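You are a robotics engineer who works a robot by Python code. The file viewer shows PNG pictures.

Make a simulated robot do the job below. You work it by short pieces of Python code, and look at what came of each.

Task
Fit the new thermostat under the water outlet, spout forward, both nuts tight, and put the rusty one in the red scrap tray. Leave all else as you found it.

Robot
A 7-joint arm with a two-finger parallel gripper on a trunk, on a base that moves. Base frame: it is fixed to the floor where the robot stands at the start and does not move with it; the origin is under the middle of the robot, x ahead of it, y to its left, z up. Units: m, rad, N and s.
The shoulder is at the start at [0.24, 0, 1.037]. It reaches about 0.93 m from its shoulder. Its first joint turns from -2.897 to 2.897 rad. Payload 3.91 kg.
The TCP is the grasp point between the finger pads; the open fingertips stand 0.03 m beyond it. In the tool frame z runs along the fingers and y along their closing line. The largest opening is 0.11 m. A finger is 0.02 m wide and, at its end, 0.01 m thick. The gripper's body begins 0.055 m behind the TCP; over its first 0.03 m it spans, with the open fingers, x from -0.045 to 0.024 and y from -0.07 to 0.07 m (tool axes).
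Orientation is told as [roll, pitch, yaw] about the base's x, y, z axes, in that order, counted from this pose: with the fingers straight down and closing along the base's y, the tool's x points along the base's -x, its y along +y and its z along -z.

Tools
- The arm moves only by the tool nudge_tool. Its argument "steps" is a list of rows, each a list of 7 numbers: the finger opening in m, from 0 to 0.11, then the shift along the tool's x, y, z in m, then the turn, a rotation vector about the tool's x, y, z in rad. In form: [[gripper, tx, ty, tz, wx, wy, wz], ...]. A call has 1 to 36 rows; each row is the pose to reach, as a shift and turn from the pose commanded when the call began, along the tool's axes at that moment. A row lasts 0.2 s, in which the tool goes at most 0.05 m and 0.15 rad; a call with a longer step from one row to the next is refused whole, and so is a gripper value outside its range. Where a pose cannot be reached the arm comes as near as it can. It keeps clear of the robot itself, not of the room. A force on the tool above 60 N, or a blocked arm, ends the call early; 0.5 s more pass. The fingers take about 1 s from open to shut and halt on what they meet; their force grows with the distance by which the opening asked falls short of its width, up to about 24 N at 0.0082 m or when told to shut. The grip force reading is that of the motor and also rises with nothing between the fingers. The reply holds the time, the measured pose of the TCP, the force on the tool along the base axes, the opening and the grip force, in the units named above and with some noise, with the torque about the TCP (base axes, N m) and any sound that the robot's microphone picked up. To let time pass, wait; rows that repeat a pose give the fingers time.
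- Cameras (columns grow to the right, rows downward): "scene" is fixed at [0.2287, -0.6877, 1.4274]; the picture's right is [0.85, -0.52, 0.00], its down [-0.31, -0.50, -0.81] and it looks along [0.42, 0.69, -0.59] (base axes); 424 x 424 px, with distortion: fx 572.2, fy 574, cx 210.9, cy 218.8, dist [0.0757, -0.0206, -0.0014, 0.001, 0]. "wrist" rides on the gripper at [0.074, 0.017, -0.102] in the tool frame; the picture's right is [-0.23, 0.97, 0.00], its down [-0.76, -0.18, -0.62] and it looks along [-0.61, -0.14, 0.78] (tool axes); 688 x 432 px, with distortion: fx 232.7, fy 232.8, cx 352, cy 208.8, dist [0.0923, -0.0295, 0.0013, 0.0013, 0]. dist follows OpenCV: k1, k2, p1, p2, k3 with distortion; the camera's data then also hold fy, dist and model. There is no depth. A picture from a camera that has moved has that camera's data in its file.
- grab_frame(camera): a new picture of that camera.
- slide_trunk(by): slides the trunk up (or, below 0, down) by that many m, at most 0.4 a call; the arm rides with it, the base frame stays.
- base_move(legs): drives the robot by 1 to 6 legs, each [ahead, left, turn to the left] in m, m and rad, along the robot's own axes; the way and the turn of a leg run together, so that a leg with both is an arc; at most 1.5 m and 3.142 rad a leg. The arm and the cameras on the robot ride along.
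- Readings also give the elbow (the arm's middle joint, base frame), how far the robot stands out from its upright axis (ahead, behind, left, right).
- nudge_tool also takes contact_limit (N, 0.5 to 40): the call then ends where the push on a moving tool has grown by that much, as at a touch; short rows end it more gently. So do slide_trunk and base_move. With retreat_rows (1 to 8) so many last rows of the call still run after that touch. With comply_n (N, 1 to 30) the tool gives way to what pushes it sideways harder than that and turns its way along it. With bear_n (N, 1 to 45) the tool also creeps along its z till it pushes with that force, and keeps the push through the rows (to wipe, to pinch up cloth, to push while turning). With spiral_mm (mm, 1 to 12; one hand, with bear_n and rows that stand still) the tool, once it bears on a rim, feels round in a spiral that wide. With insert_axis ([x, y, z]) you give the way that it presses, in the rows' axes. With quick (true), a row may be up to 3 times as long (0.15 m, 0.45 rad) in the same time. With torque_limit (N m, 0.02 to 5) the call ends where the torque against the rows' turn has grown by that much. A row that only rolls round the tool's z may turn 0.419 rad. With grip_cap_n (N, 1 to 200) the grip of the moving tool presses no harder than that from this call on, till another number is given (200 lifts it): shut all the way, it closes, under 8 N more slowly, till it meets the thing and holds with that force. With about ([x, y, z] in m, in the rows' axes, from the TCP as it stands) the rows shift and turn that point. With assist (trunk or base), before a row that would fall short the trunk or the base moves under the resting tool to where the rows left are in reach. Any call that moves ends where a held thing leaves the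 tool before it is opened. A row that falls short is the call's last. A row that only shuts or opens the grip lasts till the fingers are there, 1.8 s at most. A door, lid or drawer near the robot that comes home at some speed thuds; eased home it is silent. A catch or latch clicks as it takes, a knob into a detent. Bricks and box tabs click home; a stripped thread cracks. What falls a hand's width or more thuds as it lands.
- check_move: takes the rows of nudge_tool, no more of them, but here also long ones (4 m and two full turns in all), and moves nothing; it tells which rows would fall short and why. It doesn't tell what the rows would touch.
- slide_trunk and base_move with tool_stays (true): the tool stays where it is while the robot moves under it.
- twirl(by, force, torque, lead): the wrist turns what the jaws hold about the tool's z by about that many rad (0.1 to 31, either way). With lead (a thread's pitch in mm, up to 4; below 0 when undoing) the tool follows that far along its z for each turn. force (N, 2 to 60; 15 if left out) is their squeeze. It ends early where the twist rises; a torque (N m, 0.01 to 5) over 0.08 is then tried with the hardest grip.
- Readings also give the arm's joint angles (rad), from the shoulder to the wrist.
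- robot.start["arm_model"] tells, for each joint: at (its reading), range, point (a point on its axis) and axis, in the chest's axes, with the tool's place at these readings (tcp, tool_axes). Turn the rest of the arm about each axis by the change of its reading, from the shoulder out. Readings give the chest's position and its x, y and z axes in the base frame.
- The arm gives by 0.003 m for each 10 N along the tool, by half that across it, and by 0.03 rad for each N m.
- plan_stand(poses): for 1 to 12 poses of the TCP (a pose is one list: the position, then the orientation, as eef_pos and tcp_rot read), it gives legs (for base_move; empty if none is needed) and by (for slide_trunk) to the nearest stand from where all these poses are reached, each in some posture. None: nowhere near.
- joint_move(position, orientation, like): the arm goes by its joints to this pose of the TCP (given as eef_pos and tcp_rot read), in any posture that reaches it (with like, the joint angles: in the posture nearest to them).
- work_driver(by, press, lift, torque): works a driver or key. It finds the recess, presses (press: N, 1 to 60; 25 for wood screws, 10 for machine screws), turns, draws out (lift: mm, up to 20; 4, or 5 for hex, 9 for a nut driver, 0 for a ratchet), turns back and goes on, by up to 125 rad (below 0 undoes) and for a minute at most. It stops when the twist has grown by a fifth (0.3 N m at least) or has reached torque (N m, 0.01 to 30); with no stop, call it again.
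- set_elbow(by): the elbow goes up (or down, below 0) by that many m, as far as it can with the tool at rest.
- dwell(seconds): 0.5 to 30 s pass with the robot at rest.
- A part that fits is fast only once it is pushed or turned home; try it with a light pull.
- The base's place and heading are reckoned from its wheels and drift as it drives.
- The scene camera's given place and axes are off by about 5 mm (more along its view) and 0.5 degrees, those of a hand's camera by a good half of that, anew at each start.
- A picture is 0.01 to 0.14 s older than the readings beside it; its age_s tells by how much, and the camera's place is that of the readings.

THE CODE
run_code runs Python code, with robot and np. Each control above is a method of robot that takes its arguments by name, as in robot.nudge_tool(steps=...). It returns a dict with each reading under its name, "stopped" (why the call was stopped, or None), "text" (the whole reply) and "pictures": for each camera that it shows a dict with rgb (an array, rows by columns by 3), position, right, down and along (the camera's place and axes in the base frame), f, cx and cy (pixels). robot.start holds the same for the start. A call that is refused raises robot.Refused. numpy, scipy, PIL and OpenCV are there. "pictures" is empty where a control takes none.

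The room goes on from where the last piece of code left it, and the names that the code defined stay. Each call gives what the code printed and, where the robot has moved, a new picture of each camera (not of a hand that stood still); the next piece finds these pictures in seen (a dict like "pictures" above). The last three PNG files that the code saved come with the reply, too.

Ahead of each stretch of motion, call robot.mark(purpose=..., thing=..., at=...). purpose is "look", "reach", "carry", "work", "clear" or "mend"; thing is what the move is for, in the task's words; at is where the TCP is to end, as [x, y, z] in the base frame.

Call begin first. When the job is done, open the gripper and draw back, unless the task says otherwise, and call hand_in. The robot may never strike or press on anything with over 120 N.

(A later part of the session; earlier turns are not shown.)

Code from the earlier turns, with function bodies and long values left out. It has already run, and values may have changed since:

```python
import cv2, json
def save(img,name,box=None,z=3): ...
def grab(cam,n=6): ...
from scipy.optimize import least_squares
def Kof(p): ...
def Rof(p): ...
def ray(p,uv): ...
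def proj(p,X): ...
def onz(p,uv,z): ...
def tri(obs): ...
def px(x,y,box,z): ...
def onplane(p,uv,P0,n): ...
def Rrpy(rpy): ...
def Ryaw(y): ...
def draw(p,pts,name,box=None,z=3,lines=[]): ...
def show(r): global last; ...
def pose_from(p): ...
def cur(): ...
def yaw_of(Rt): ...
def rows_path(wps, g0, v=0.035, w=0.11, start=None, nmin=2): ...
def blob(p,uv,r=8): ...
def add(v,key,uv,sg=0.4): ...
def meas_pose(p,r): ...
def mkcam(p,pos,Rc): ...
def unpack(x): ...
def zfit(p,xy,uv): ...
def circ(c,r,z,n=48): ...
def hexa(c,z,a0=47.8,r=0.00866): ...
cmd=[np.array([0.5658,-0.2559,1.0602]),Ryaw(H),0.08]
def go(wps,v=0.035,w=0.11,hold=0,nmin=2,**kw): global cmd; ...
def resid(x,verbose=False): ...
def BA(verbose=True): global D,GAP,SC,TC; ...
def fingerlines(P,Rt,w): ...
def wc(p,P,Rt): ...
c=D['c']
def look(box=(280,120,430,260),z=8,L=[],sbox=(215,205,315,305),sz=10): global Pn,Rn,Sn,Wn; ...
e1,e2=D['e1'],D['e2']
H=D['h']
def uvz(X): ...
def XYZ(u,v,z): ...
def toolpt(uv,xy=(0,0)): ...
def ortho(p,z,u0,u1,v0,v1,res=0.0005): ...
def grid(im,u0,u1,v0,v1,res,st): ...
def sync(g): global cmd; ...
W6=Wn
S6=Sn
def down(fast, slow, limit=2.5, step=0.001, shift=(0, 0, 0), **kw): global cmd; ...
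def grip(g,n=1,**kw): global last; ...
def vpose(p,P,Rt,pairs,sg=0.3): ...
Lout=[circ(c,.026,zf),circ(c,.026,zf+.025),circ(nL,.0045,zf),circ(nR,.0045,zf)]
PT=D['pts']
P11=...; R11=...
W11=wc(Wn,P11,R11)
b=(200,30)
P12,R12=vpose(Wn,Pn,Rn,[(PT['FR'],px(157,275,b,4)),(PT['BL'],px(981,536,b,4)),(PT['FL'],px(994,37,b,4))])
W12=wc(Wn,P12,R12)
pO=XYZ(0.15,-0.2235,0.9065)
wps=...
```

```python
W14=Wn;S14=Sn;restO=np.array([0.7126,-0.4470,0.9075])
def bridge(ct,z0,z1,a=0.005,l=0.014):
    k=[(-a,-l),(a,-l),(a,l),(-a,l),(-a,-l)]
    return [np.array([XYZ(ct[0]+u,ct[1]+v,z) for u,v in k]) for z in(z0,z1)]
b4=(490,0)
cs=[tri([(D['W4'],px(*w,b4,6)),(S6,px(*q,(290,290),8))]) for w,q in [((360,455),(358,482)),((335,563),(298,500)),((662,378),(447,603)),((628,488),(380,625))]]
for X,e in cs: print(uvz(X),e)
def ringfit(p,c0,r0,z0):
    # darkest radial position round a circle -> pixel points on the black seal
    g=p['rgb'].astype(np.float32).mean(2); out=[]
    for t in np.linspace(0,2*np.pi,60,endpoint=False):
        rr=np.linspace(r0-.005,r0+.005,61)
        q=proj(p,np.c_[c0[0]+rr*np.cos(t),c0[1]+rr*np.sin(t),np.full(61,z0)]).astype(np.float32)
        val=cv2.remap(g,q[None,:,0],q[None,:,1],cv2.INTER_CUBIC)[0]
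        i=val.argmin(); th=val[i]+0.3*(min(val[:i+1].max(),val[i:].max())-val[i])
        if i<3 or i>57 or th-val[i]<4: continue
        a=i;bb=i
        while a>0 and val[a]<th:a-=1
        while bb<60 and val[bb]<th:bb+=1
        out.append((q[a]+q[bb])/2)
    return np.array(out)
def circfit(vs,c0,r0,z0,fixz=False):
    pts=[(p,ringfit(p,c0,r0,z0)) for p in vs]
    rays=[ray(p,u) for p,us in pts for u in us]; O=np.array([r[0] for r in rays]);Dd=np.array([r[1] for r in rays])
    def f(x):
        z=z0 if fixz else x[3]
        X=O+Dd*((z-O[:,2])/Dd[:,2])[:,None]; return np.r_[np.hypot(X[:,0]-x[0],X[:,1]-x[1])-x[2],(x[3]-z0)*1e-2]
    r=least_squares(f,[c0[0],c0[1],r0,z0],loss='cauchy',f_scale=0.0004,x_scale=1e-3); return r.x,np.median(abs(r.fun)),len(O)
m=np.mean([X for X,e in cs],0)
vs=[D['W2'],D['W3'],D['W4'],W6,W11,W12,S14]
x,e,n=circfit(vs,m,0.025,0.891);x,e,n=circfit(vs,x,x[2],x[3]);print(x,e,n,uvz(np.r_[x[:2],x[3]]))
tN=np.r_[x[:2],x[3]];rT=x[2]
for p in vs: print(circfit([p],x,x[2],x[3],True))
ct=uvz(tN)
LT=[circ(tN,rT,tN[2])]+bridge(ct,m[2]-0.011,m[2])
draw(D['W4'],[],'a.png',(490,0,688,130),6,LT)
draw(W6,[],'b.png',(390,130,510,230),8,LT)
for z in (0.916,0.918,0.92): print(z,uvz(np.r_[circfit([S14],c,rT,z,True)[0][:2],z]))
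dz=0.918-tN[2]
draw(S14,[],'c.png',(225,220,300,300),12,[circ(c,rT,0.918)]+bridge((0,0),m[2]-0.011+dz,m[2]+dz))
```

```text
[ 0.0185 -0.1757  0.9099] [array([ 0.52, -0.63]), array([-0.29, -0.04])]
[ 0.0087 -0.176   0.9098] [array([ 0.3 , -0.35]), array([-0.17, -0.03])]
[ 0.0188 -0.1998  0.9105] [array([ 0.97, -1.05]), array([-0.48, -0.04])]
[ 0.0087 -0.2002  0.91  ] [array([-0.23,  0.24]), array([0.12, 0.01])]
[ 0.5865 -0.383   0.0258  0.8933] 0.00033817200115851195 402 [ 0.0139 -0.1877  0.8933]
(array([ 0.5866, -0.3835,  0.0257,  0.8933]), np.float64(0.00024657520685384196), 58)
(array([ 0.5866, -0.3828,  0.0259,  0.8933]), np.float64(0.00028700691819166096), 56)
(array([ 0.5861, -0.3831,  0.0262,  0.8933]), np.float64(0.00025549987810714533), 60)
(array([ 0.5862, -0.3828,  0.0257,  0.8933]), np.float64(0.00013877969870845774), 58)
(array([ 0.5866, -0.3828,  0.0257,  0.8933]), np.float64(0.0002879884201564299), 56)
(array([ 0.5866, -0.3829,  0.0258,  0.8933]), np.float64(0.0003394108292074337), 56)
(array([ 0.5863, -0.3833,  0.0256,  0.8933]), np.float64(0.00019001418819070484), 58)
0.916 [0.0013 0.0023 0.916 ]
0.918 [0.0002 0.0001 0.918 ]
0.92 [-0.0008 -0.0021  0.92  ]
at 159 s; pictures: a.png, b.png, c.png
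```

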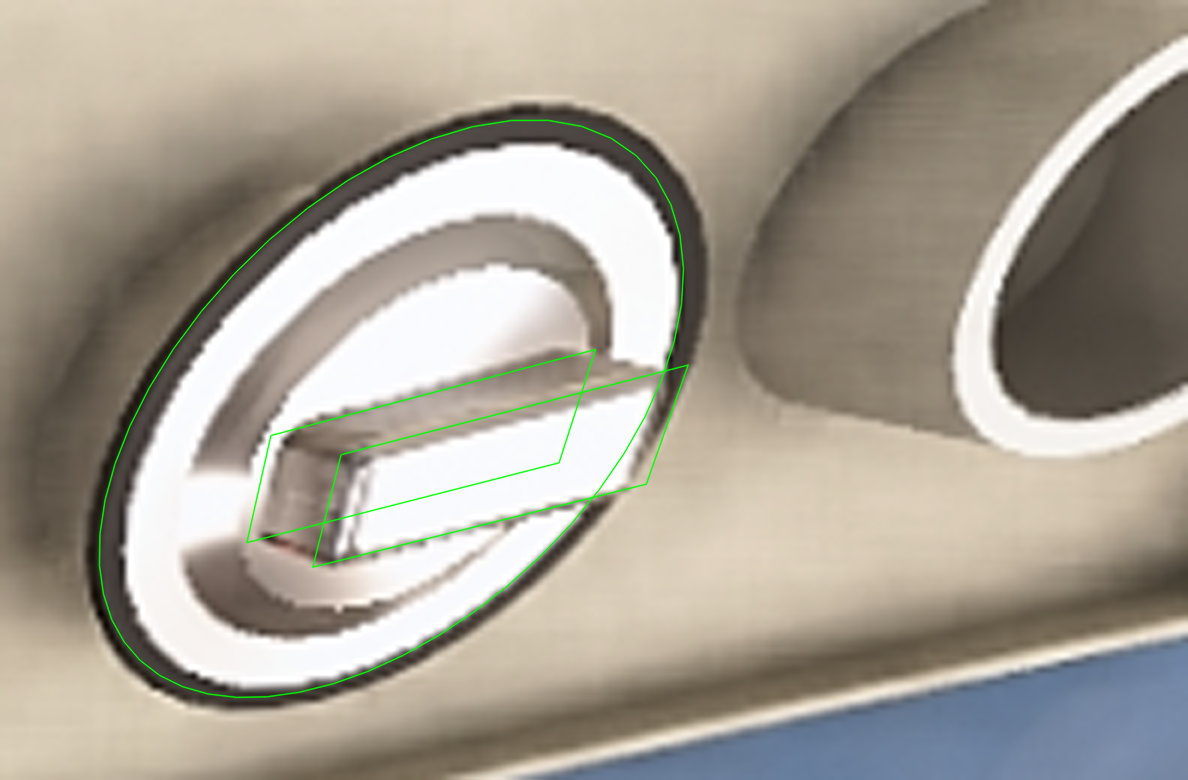

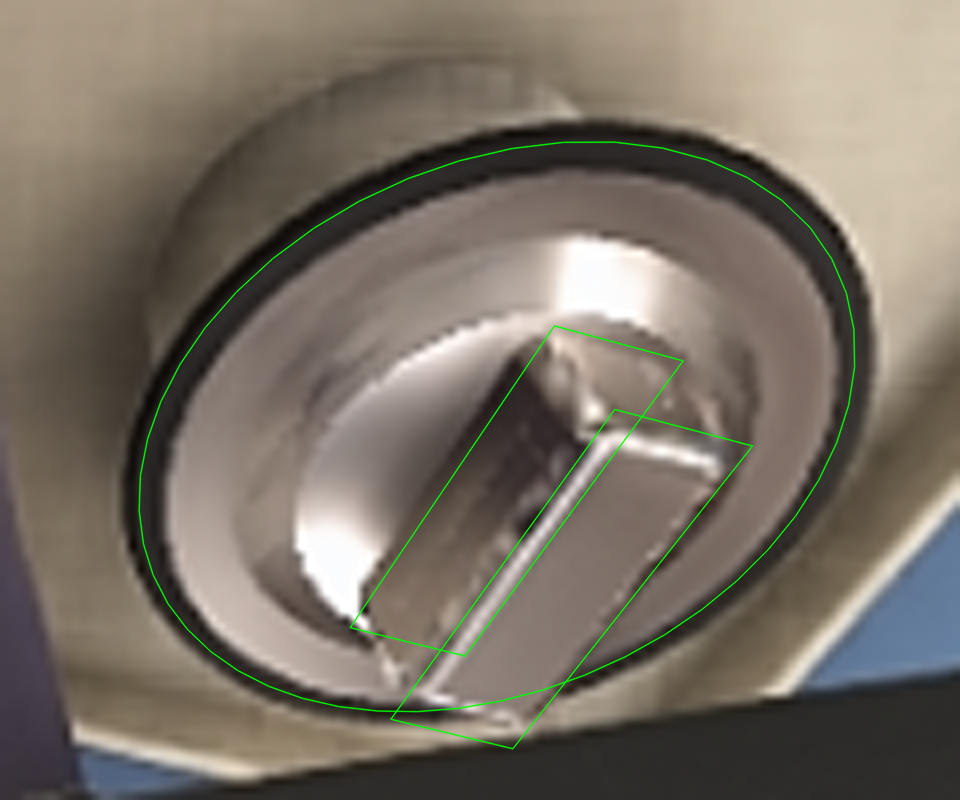

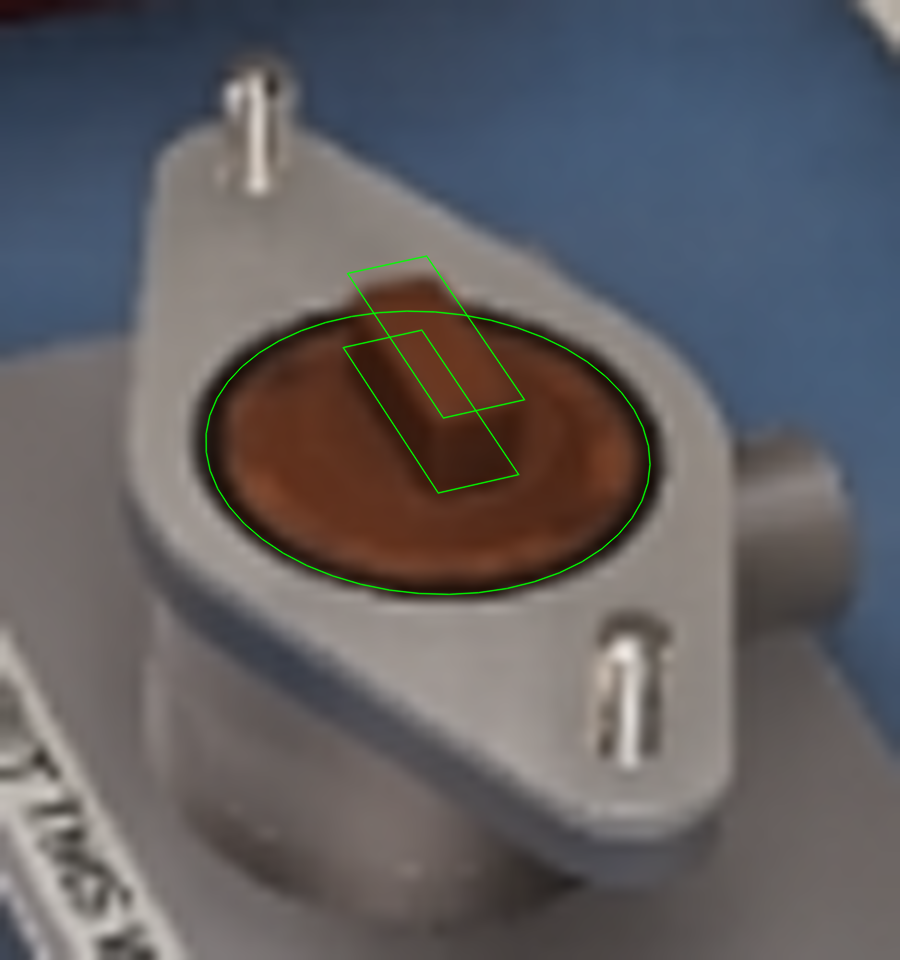

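```python
Y2=H+np.pi/2
robot.mark(purpose='clear',thing='water outlet',at=list(cmd[0]+[0,0,0.06]))
grip(0.064)
W14b=wc(grab('wrist'),Pn,Rn)
cmd[1]=Rrpy([0.0027,-0.0003,-0.214]); cmd[0]=restO.copy()
robot.mark(purpose='reach',thing='rusty thermostat',at=list(XYZ(0,0,0.9555)))
wps=[(cmd[0]+[0,0,0.045],Ryaw(H),0.064),(XYZ(0.125,-0.205,0.985),Ryaw(H+0.2),0.06),(XYZ(0.03,-0.06,1.0),Ryaw(H+1.15),0.03),(XYZ(0,0,0.975),Ryaw(Y2),0.022)]
go(wps,w=0.13)
LO=[circ(c,rT,0.918)]+bridge((0,0),0.9235,0.934,l=0.012)
look(box=(270,80,430,240),z=7,L=LO,sbox=(190,200,424,424),sz=5)
```

```text
grip {'width': 0.0637, 'grip_force': 0.1, 'contact_force': [-0.9, 0.0, -1.2], 'torque': [-0.02, 0.02, 0.01], 'eef_pos': [0.7137, -0.4474, 0.9068], 'stopped': None}
time_s: 163.9
eef_pos: [0.6119, -0.1973, 0.9727]
tcp_rot: [0.004, 0.002, 1.363]
contact_force: [0.0, 0.9, 0.7]
torque: [0.0, 0.01, 0.02]
width: 0.0237
grip_force: 0.1
joint angles: [-0.583, 1.885, 1.384, 2.016, 1.204, 1.595, 0.311]
elbow: [0.5411, 0.1582, 1.1576]
joints allow a turn about the tool's z of: [2.793, -3.316]
trunk travel left (down, up): [-0.554, 0.129]
robot x, y, heading: [0.0025, -0.0027, 0.002]
stands out: [0.672, 0.34, 0.34, 0.34]
chest position: [0.139, 0.0001, 1.0395]
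chest axes: [[1.0, 0.0, 0.0], [0.0, 1.0, 0.0], [0.0, 0.0, 1.0]]
cam-pose [ 0.6127 -0.1969  0.9744] [0.0021 0.0019 1.3614] rows 18
pose [ 0.6123 -0.1971  0.9736] [0.0029 0.002  1.362 ]
at 164 s; pictures: scene, wrist, a.png, b.png
```

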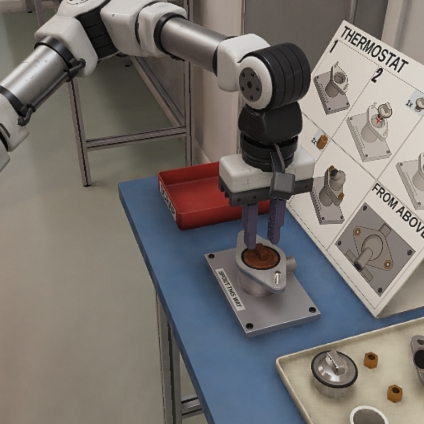

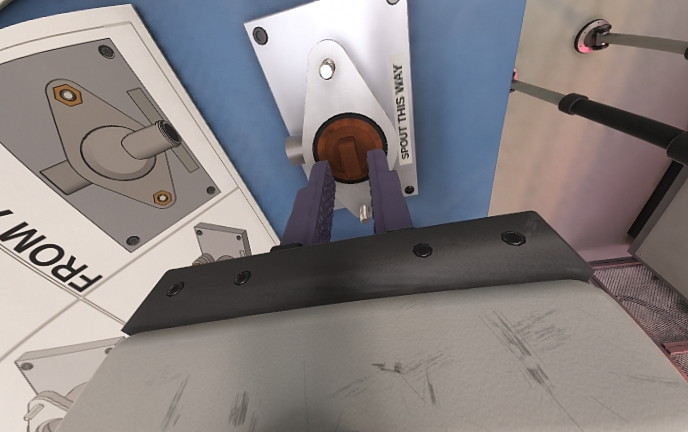

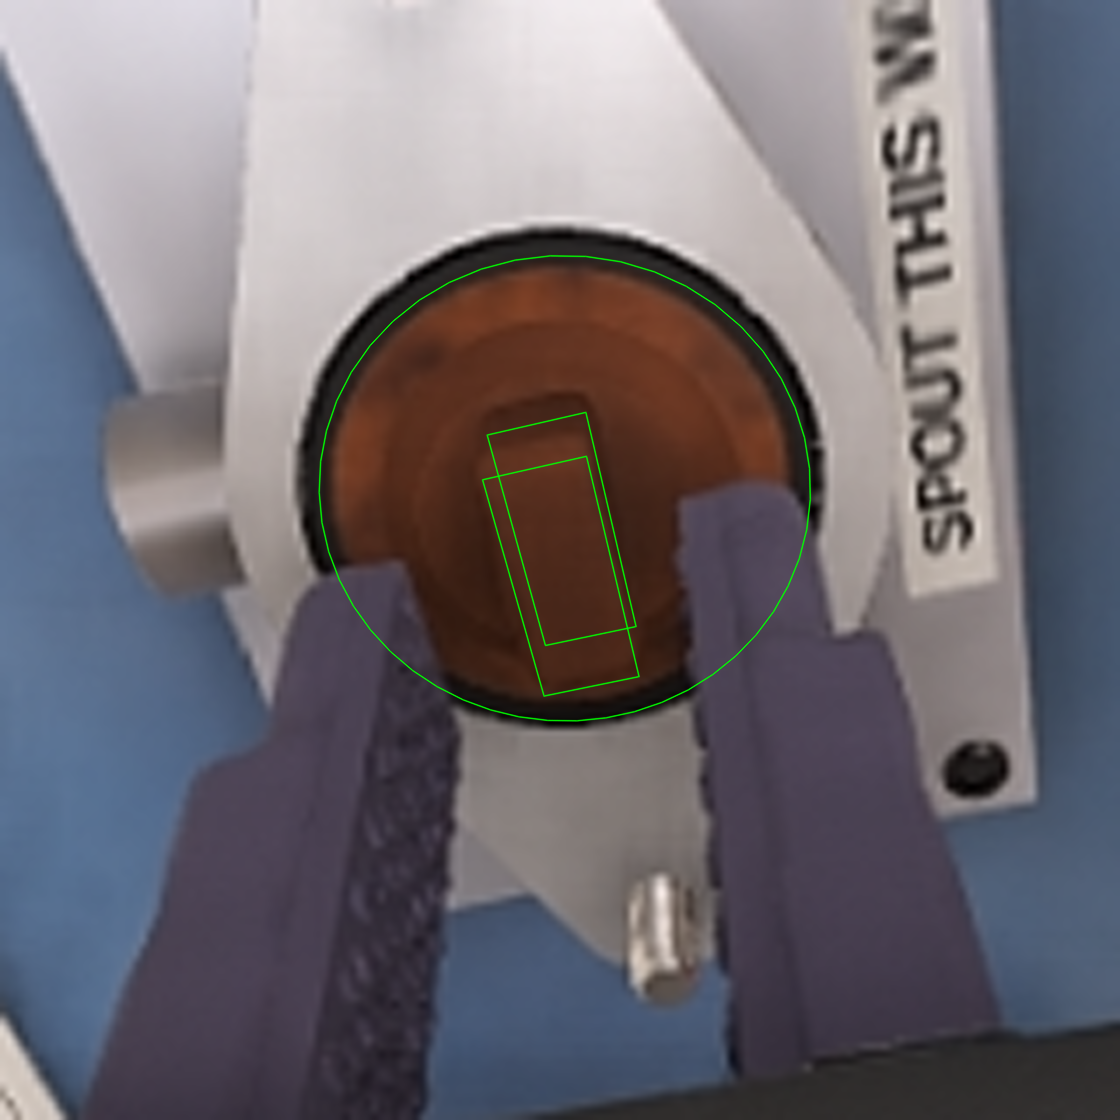

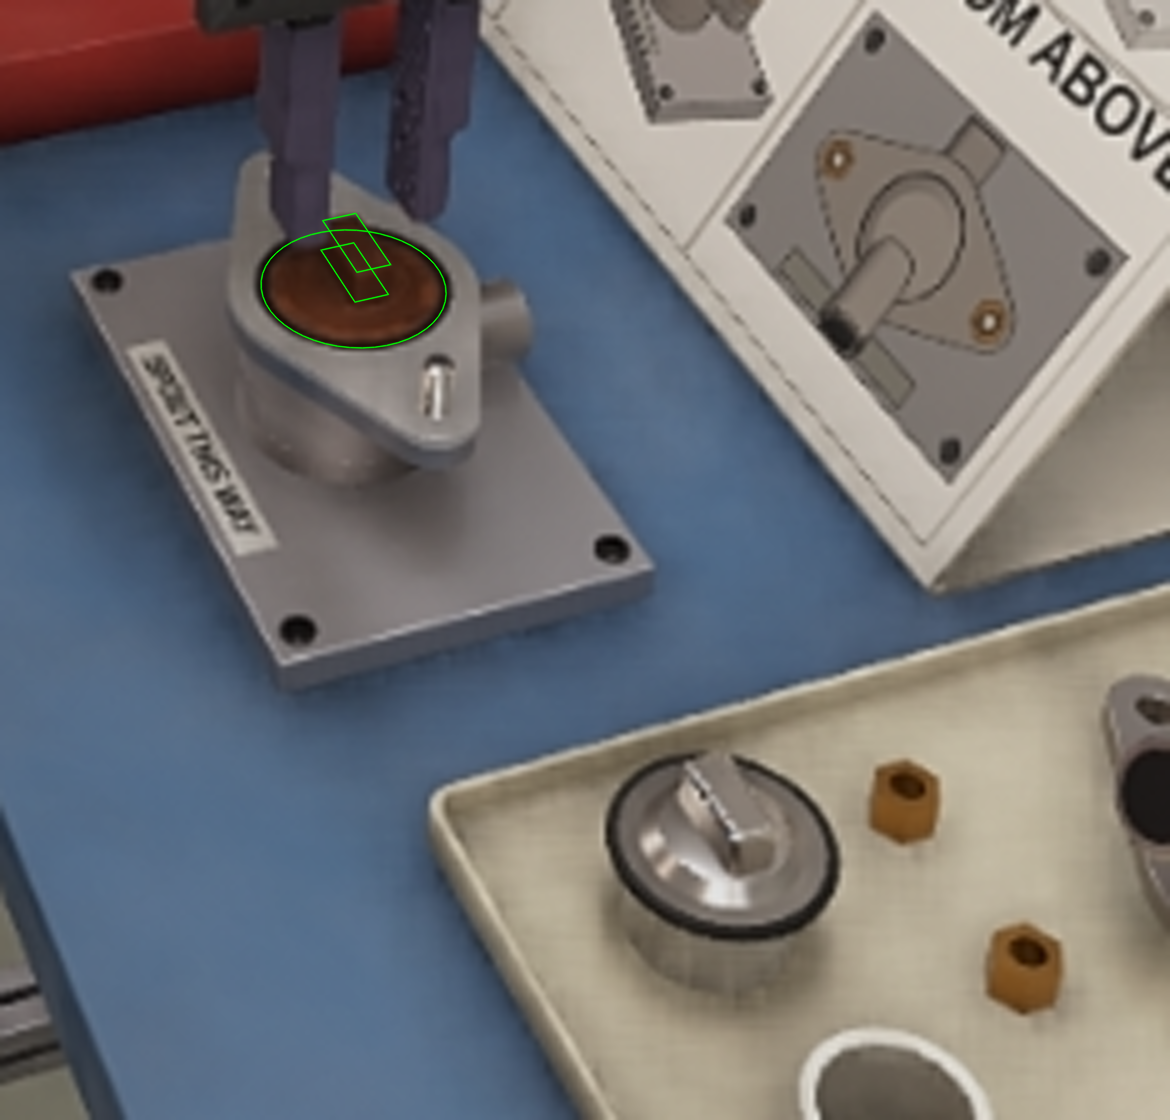

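```python
def bolts(keys,r=10): return [(PT[k],blob(Wn,proj(Wn,PT[k])[0],r)[0]) for k in keys]
P15,R15=vpose(Wn,Pn,Rn,bolts(['BR'],12)+[(PT['FL'],px(975,769,(270,80),7))])
W15=wc(Wn,P15,R15);S15=Sn
x,e,n=circfit([W15,S14],c,rT,0.918);print(uvz(np.r_[x[:2],x[3]]),x[2],e)
cmd[0]=(cmd[0]+2*P15)/3; cmd[1]=Rrpy([0.002,0.0015,Y2+0.003])
go([(XYZ(0,0,0.9552),Ryaw(Y2),0.018)],contact_limit=6)
grip(0.0,2)
look(box=(270,80,430,240),z=7,L=LO)
```

```text
vpose [ 0.6122 -0.1964  0.9743] res [-0.02 -0.01  0.11  0.21]
[-0.0006 -0.0017  0.9197] 0.02531868147207212 0.00021425941162066253
time_s: 165.0
eef_pos: [0.6123, -0.1969, 0.9535]
tcp_rot: [0.002, 0.004, 1.363]
contact_force: [-0.1, -0.1, -1.0]
torque: [-0.05, -0.03, 0.02]
width: 0.0198
grip_force: 0.0
joint angles: [-0.581, 1.864, 1.421, 2.035, 1.241, 1.567, 0.302]
elbow: [0.5465, 0.1591, 1.1488]
joints allow a turn about the tool's z of: [2.793, -3.316]
trunk travel left (down, up): [-0.554, 0.129]
robot x, y, heading: [0.0025, -0.0027, 0.002]
stands out: [0.673, 0.34, 0.34, 0.34]
chest position: [0.1391, 0.0001, 1.0395]
chest axes: [[1.0, 0.0, -0.0001], [0.0, 1.0, 0.0], [0.0001, 0.0, 1.0]]
cam-pose [ 0.6117 -0.1974  0.9552] [0.0027 0.0026 1.3614] rows 2
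grip {'width': 0.0113, 'grip_force': 24.1, 'contact_force': [0.5, 0.2, -0.2], 'torque': [-0.01, 0.0, 0.0], 'eef_pos': [0.6122, -0.1969, 0.9535], 'stopped': None}
pose [ 0.6119 -0.1971  0.9543] [0.0011 0.0032 1.3625]
at 166 s; pictures: scene, wrist, a.png, b.png
```

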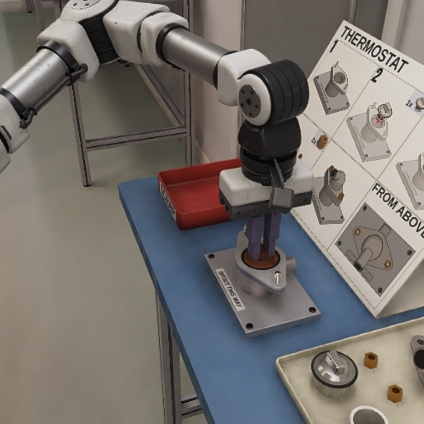

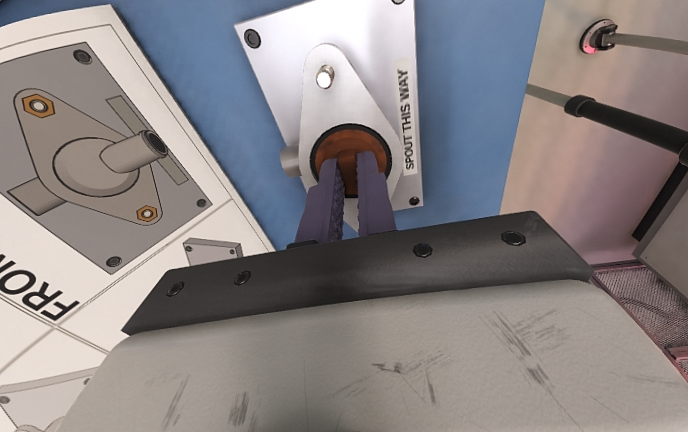

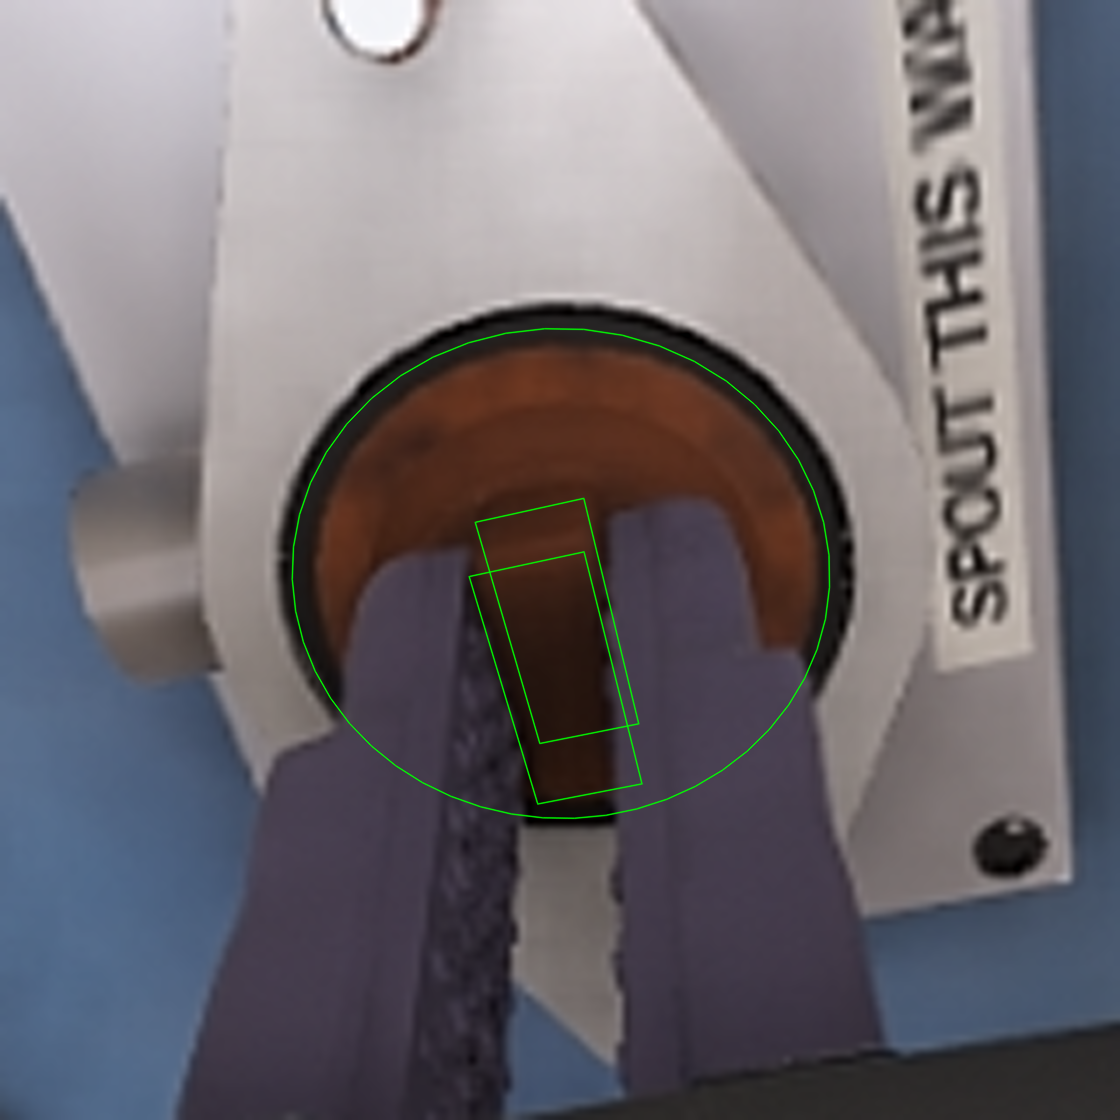

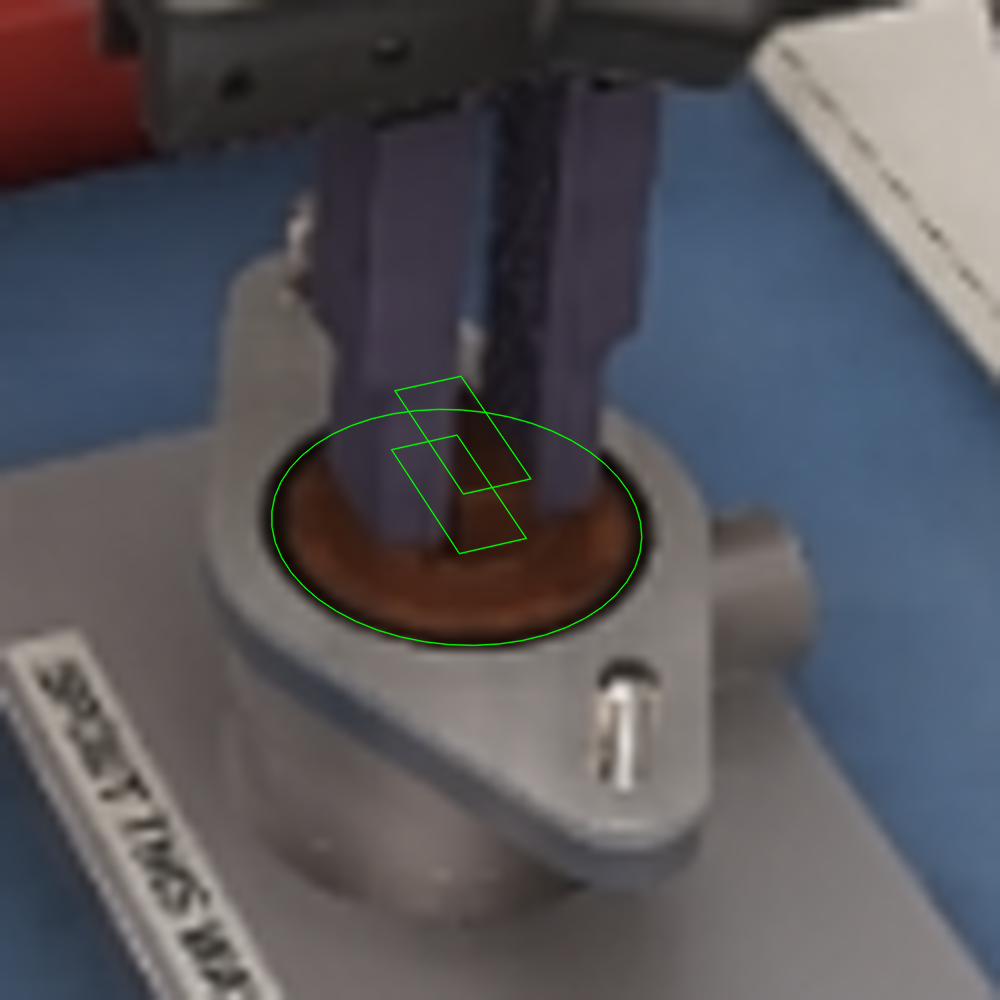

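```python
P16,R16=vpose(Wn,Pn,Rn,bolts(['BR'],13)+[(PT['FL'],px(1011,846,(270,80),7))])
W16=wc(Wn,P16,R16);S16=Sn
pS=XYZ(0.012,0.232,0.928)
robot.mark(purpose='carry',thing='rusty thermostat',at=list(pS))
r=go([(cmd[0]+[0,0,0.034],Ryaw(Y2),0.0)],contact_limit=15)
look(box=(270,80,430,240),z=7)
```

```text
vpose [ 0.6126 -0.197   0.9549] res [ 0.16 -0.21 -0.35  0.47]
time_s: 167.8
eef_pos: [0.612, -0.1971, 0.9892]
tcp_rot: [-0.001, 0.004, 1.362]
contact_force: [-0.2, 0.3, -0.9]
torque: [0.0, -0.01, 0.0]
width: 0.0113
grip_force: 24.1
joint angles: [-0.585, 1.902, 1.356, 2.0, 1.178, 1.616, 0.318]
elbow: [0.54, 0.1544, 1.1645]
joints allow a turn about the tool's z of: [2.793, -3.316]
trunk travel left (down, up): [-0.554, 0.129]
robot x, y, heading: [0.0025, -0.0027, 0.002]
stands out: [0.672, 0.34, 0.34, 0.34]
chest position: [0.139, 0.0001, 1.0395]
chest axes: [[1.0, 0.0, 0.0], [0.0, 1.0, 0.0], [0.0, 0.0, 1.0]]
cam-pose [ 0.6118 -0.1966  0.9895] [0.0006 0.0021 1.3616] rows 3
pose [ 0.6119 -0.1969  0.9894] [-0.      0.0029  1.3618]
at 168 s; pictures: scene, wrist, a.png, b.png
```

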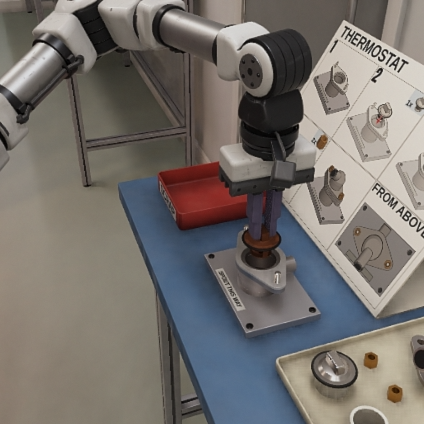

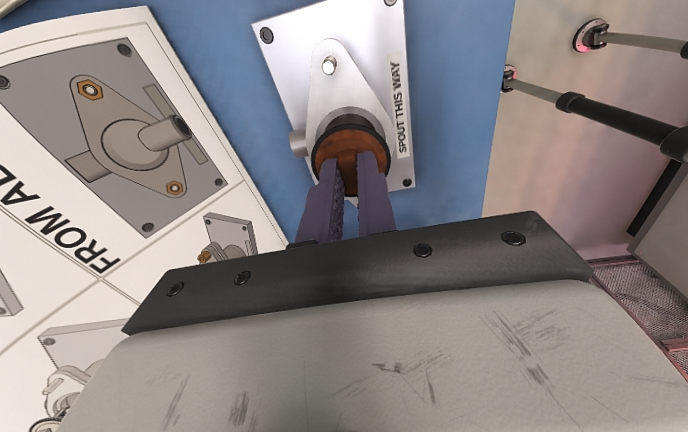

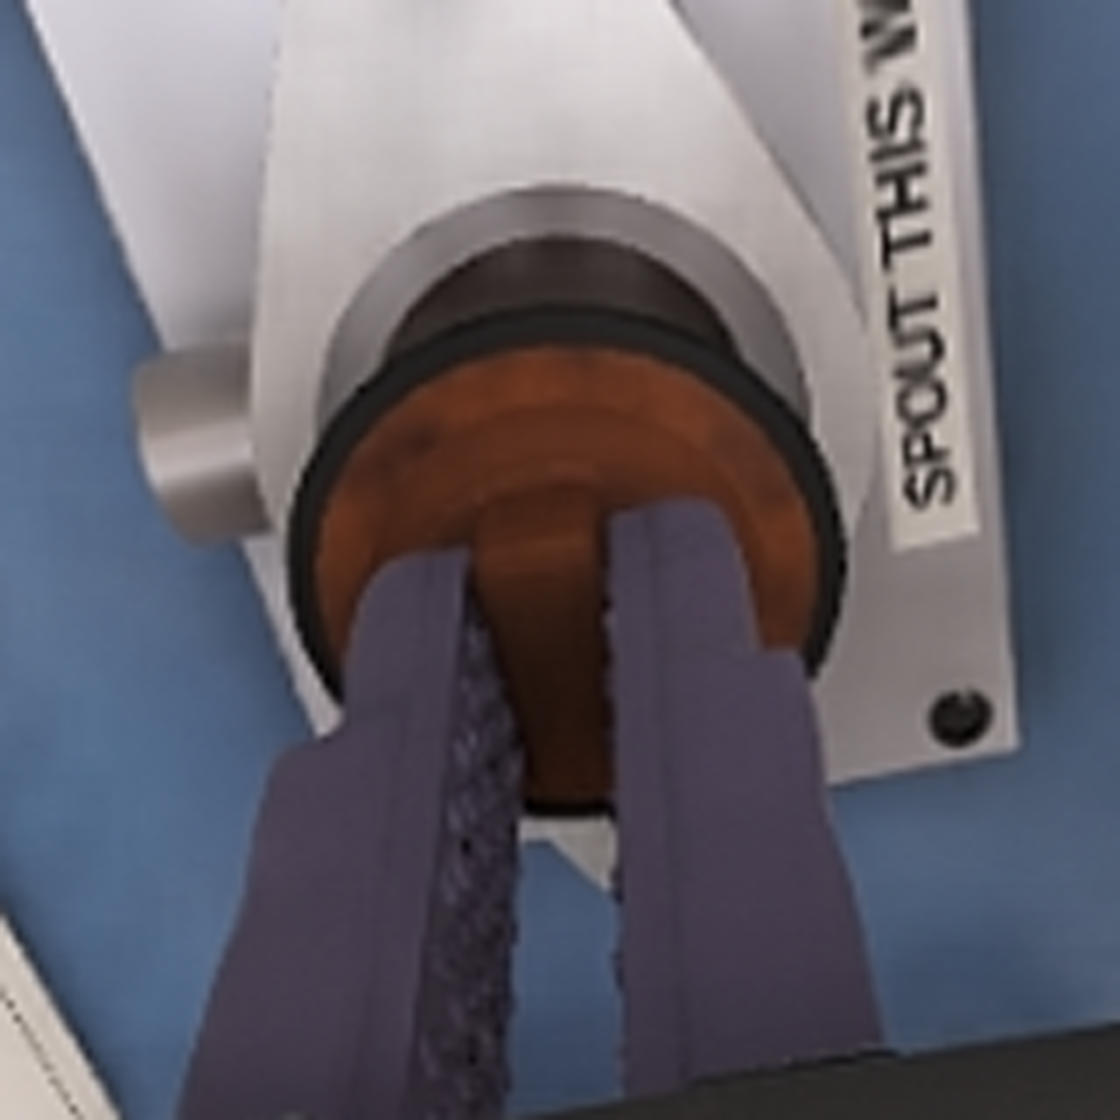

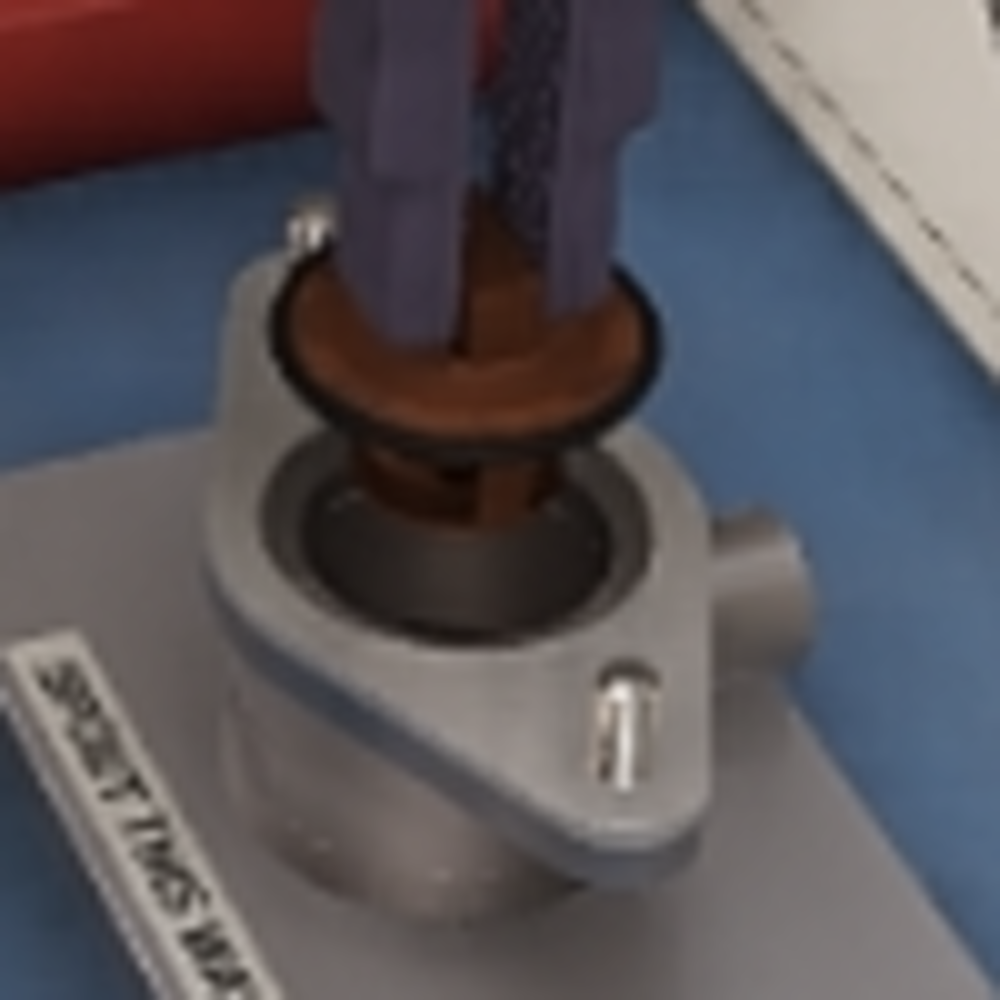

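```python
P17,R17=vpose(Wn,Pn,Rn,bolts(['BR'],13)+[(PT['FL'],px(960,716,(270,80),7))])
W17=wc(Wn,P17,R17);S17=Sn
cmd[1]=Rrpy([0.0005,0.002,Y2+0.003])
wps=[(cmd[0]+[0,0,0.02],Ryaw(Y2),0.0),(XYZ(0.003,0.06,1.018),Ryaw(Y2),0.0),(XYZ(0.01,0.2,0.99),Ryaw(Y2),0.0),(pS+[0,0,0.012],Ryaw(Y2),0.0)]
print(robot.check_move(steps=rows_path(wps,0,start=cmd[:2]))['text'])
go(wps,v=0.03)
down(0.008,0.016,step=0.0013)
look(box=(200,30,520,260),z=4,sbox=(140,130,330,320),sz=6)
```

```text
vpose [ 0.6119 -0.1965  0.9897] res [ 0.15 -0.16 -0.19  0.33]
every row is in reach
time_s: 170.7
eef_pos: [0.6728, 0.0282, 0.9383]
tcp_rot: [-0.001, -0.004, 1.353]
contact_force: [-0.8, 0.0, -1.2]
torque: [-0.04, 0.01, -0.01]
width: 0.0113
grip_force: 23.7
joint angles: [-1.082, 1.712, 1.379, 2.007, 1.365, 1.682, 0.838]
elbow: [0.4389, 0.2988, 1.0962]
joints allow a turn about the tool's z of: [2.094, -4.014]
trunk travel left (down, up): [-0.554, 0.129]
robot x, y, heading: [0.0025, -0.0027, 0.002]
stands out: [0.733, 0.34, 0.365, 0.34]
chest position: [0.139, 0.0002, 1.0395]
chest axes: [[1.0, 0.0, -0.0001], [0.0, 1.0, -0.0001], [0.0001, 0.0001, 1.0]]
cam-pose [0.6726 0.0283 0.9399] [-0.0008 -0.0035  1.3545] rows 13
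time_s: 172.5
eef_pos: [0.6741, 0.0277, 0.928]
tcp_rot: [-0.001, -0.004, 1.352]
contact_force: [0.0, -0.1, 0.9]
torque: [-0.06, -0.04, -0.02]
width: 0.0113
grip_force: 23.9
joint angles: [-1.084, 1.7, 1.4, 2.014, 1.384, 1.67, 0.836]
elbow: [0.4375, 0.2966, 1.092]
joints allow a turn about the tool's z of: [2.094, -4.014]
trunk travel left (down, up): [-0.554, 0.128]
robot x, y, heading: [0.0025, -0.0027, 0.002]
stands out: [0.733, 0.34, 0.366, 0.34]
chest position: [0.139, 0.0001, 1.0395]
chest axes: [[1.0, 0.0, 0.0], [0.0, 1.0, 0.0], [0.0, 0.0, 1.0]]
stopped in row 7: the force on the tool changed by as much as was asked; the commanded pose now lies on the row's line, as far along as the tool got
cmd [0.6732 0.0276 0.9282]
pose [0.6739 0.0273 0.9285] [-0.0011 -0.0033  1.3527]
at 172 s; pictures: scene, wrist, a.png, b.png
```

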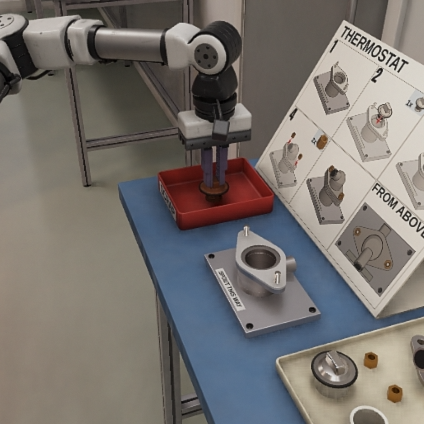

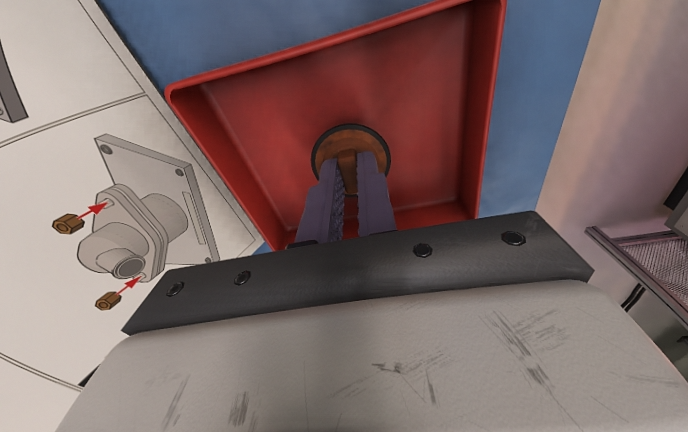

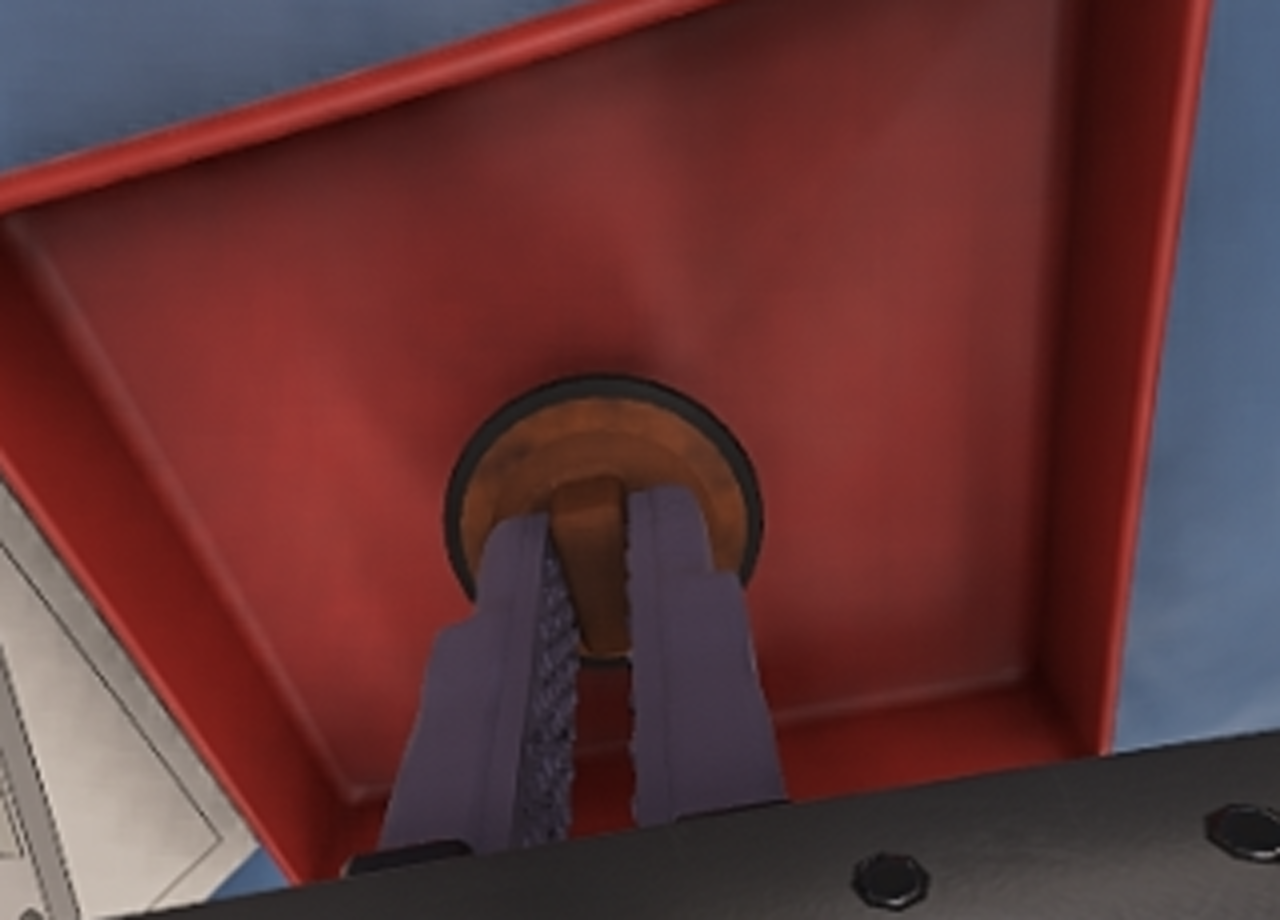

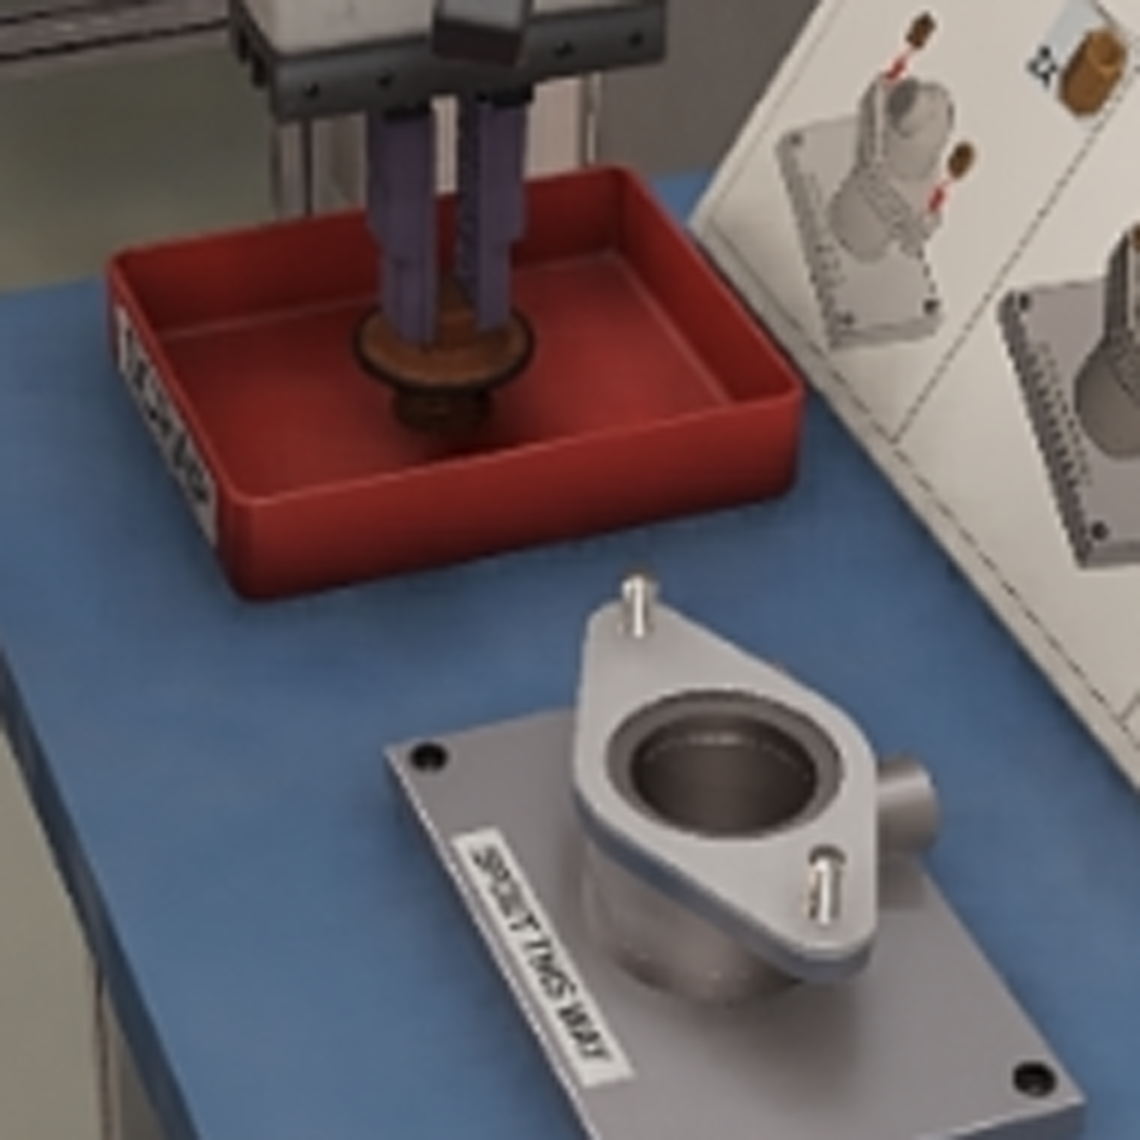

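```python
S18=Sn
robot.mark(purpose='clear',thing='rusty thermostat',at=list(cmd[0]+[0,0,0.03]))
grip(0.022)
gN=np.r_[tN[:2],0.9302]
robot.mark(purpose='reach',thing='new thermostat',at=list(gN))
cmd[1]=Rrpy([-0.0005,-0.002,Y2-0.003])
wps=[(cmd[0]+[0,0,0.028],Ryaw(Y2),0.022),(XYZ(0.012,0.14,0.99),Ryaw(Y2),0.022),(XYZ(0.013,-0.12,0.99),Ryaw(Y2),0.022),(gN+[0,0,0.02],Ryaw(Y2),0.022)]
go(wps,v=0.038)
LT=[circ(tN,rT,tN[2])]+bridge(ct,0.899,0.91,l=0.012)
look(box=(270,80,430,240),z=7,L=LT,sbox=(140,130,424,424),sz=4)
```

```text
grip {'width': 0.0221, 'grip_force': 0.1, 'contact_force': [-0.2, 0.8, 0.3], 'torque': [-0.02, 0.04, -0.04], 'eef_pos': [0.6741, 0.0277, 0.928], 'stopped': None}
time_s: 177.2
eef_pos: [0.5875, -0.3835, 0.9495]
tcp_rot: [-0.002, 0.002, 1.358]
contact_force: [0.5, -0.4, 0.4]
torque: [0.02, -0.01, 0.01]
width: 0.0221
grip_force: 0.1
joint angles: [-0.042, 1.885, 1.548, 1.695, 1.258, 1.553, 0.131]
elbow: [0.5824, -0.0187, 1.1486]
joints allow a turn about the tool's z of: [2.793, -3.142]
trunk travel left (down, up): [-0.554, 0.128]
robot x, y, heading: [0.0025, -0.0027, 0.002]
stands out: [0.664, 0.34, 0.34, 0.478]
chest position: [0.139, 0.0001, 1.0395]
chest axes: [[1.0, 0.0, 0.0], [0.0, 1.0, 0.0], [0.0, 0.0, 1.0]]
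cam-pose [ 0.5875 -0.3836  0.9504] [-0.0009 -0.0012  1.3587] rows 17
pose [ 0.5875 -0.3836  0.95  ] [-0.0013  0.0001  1.3584]
at 177 s; pictures: scene, wrist, a.png, b.png
```

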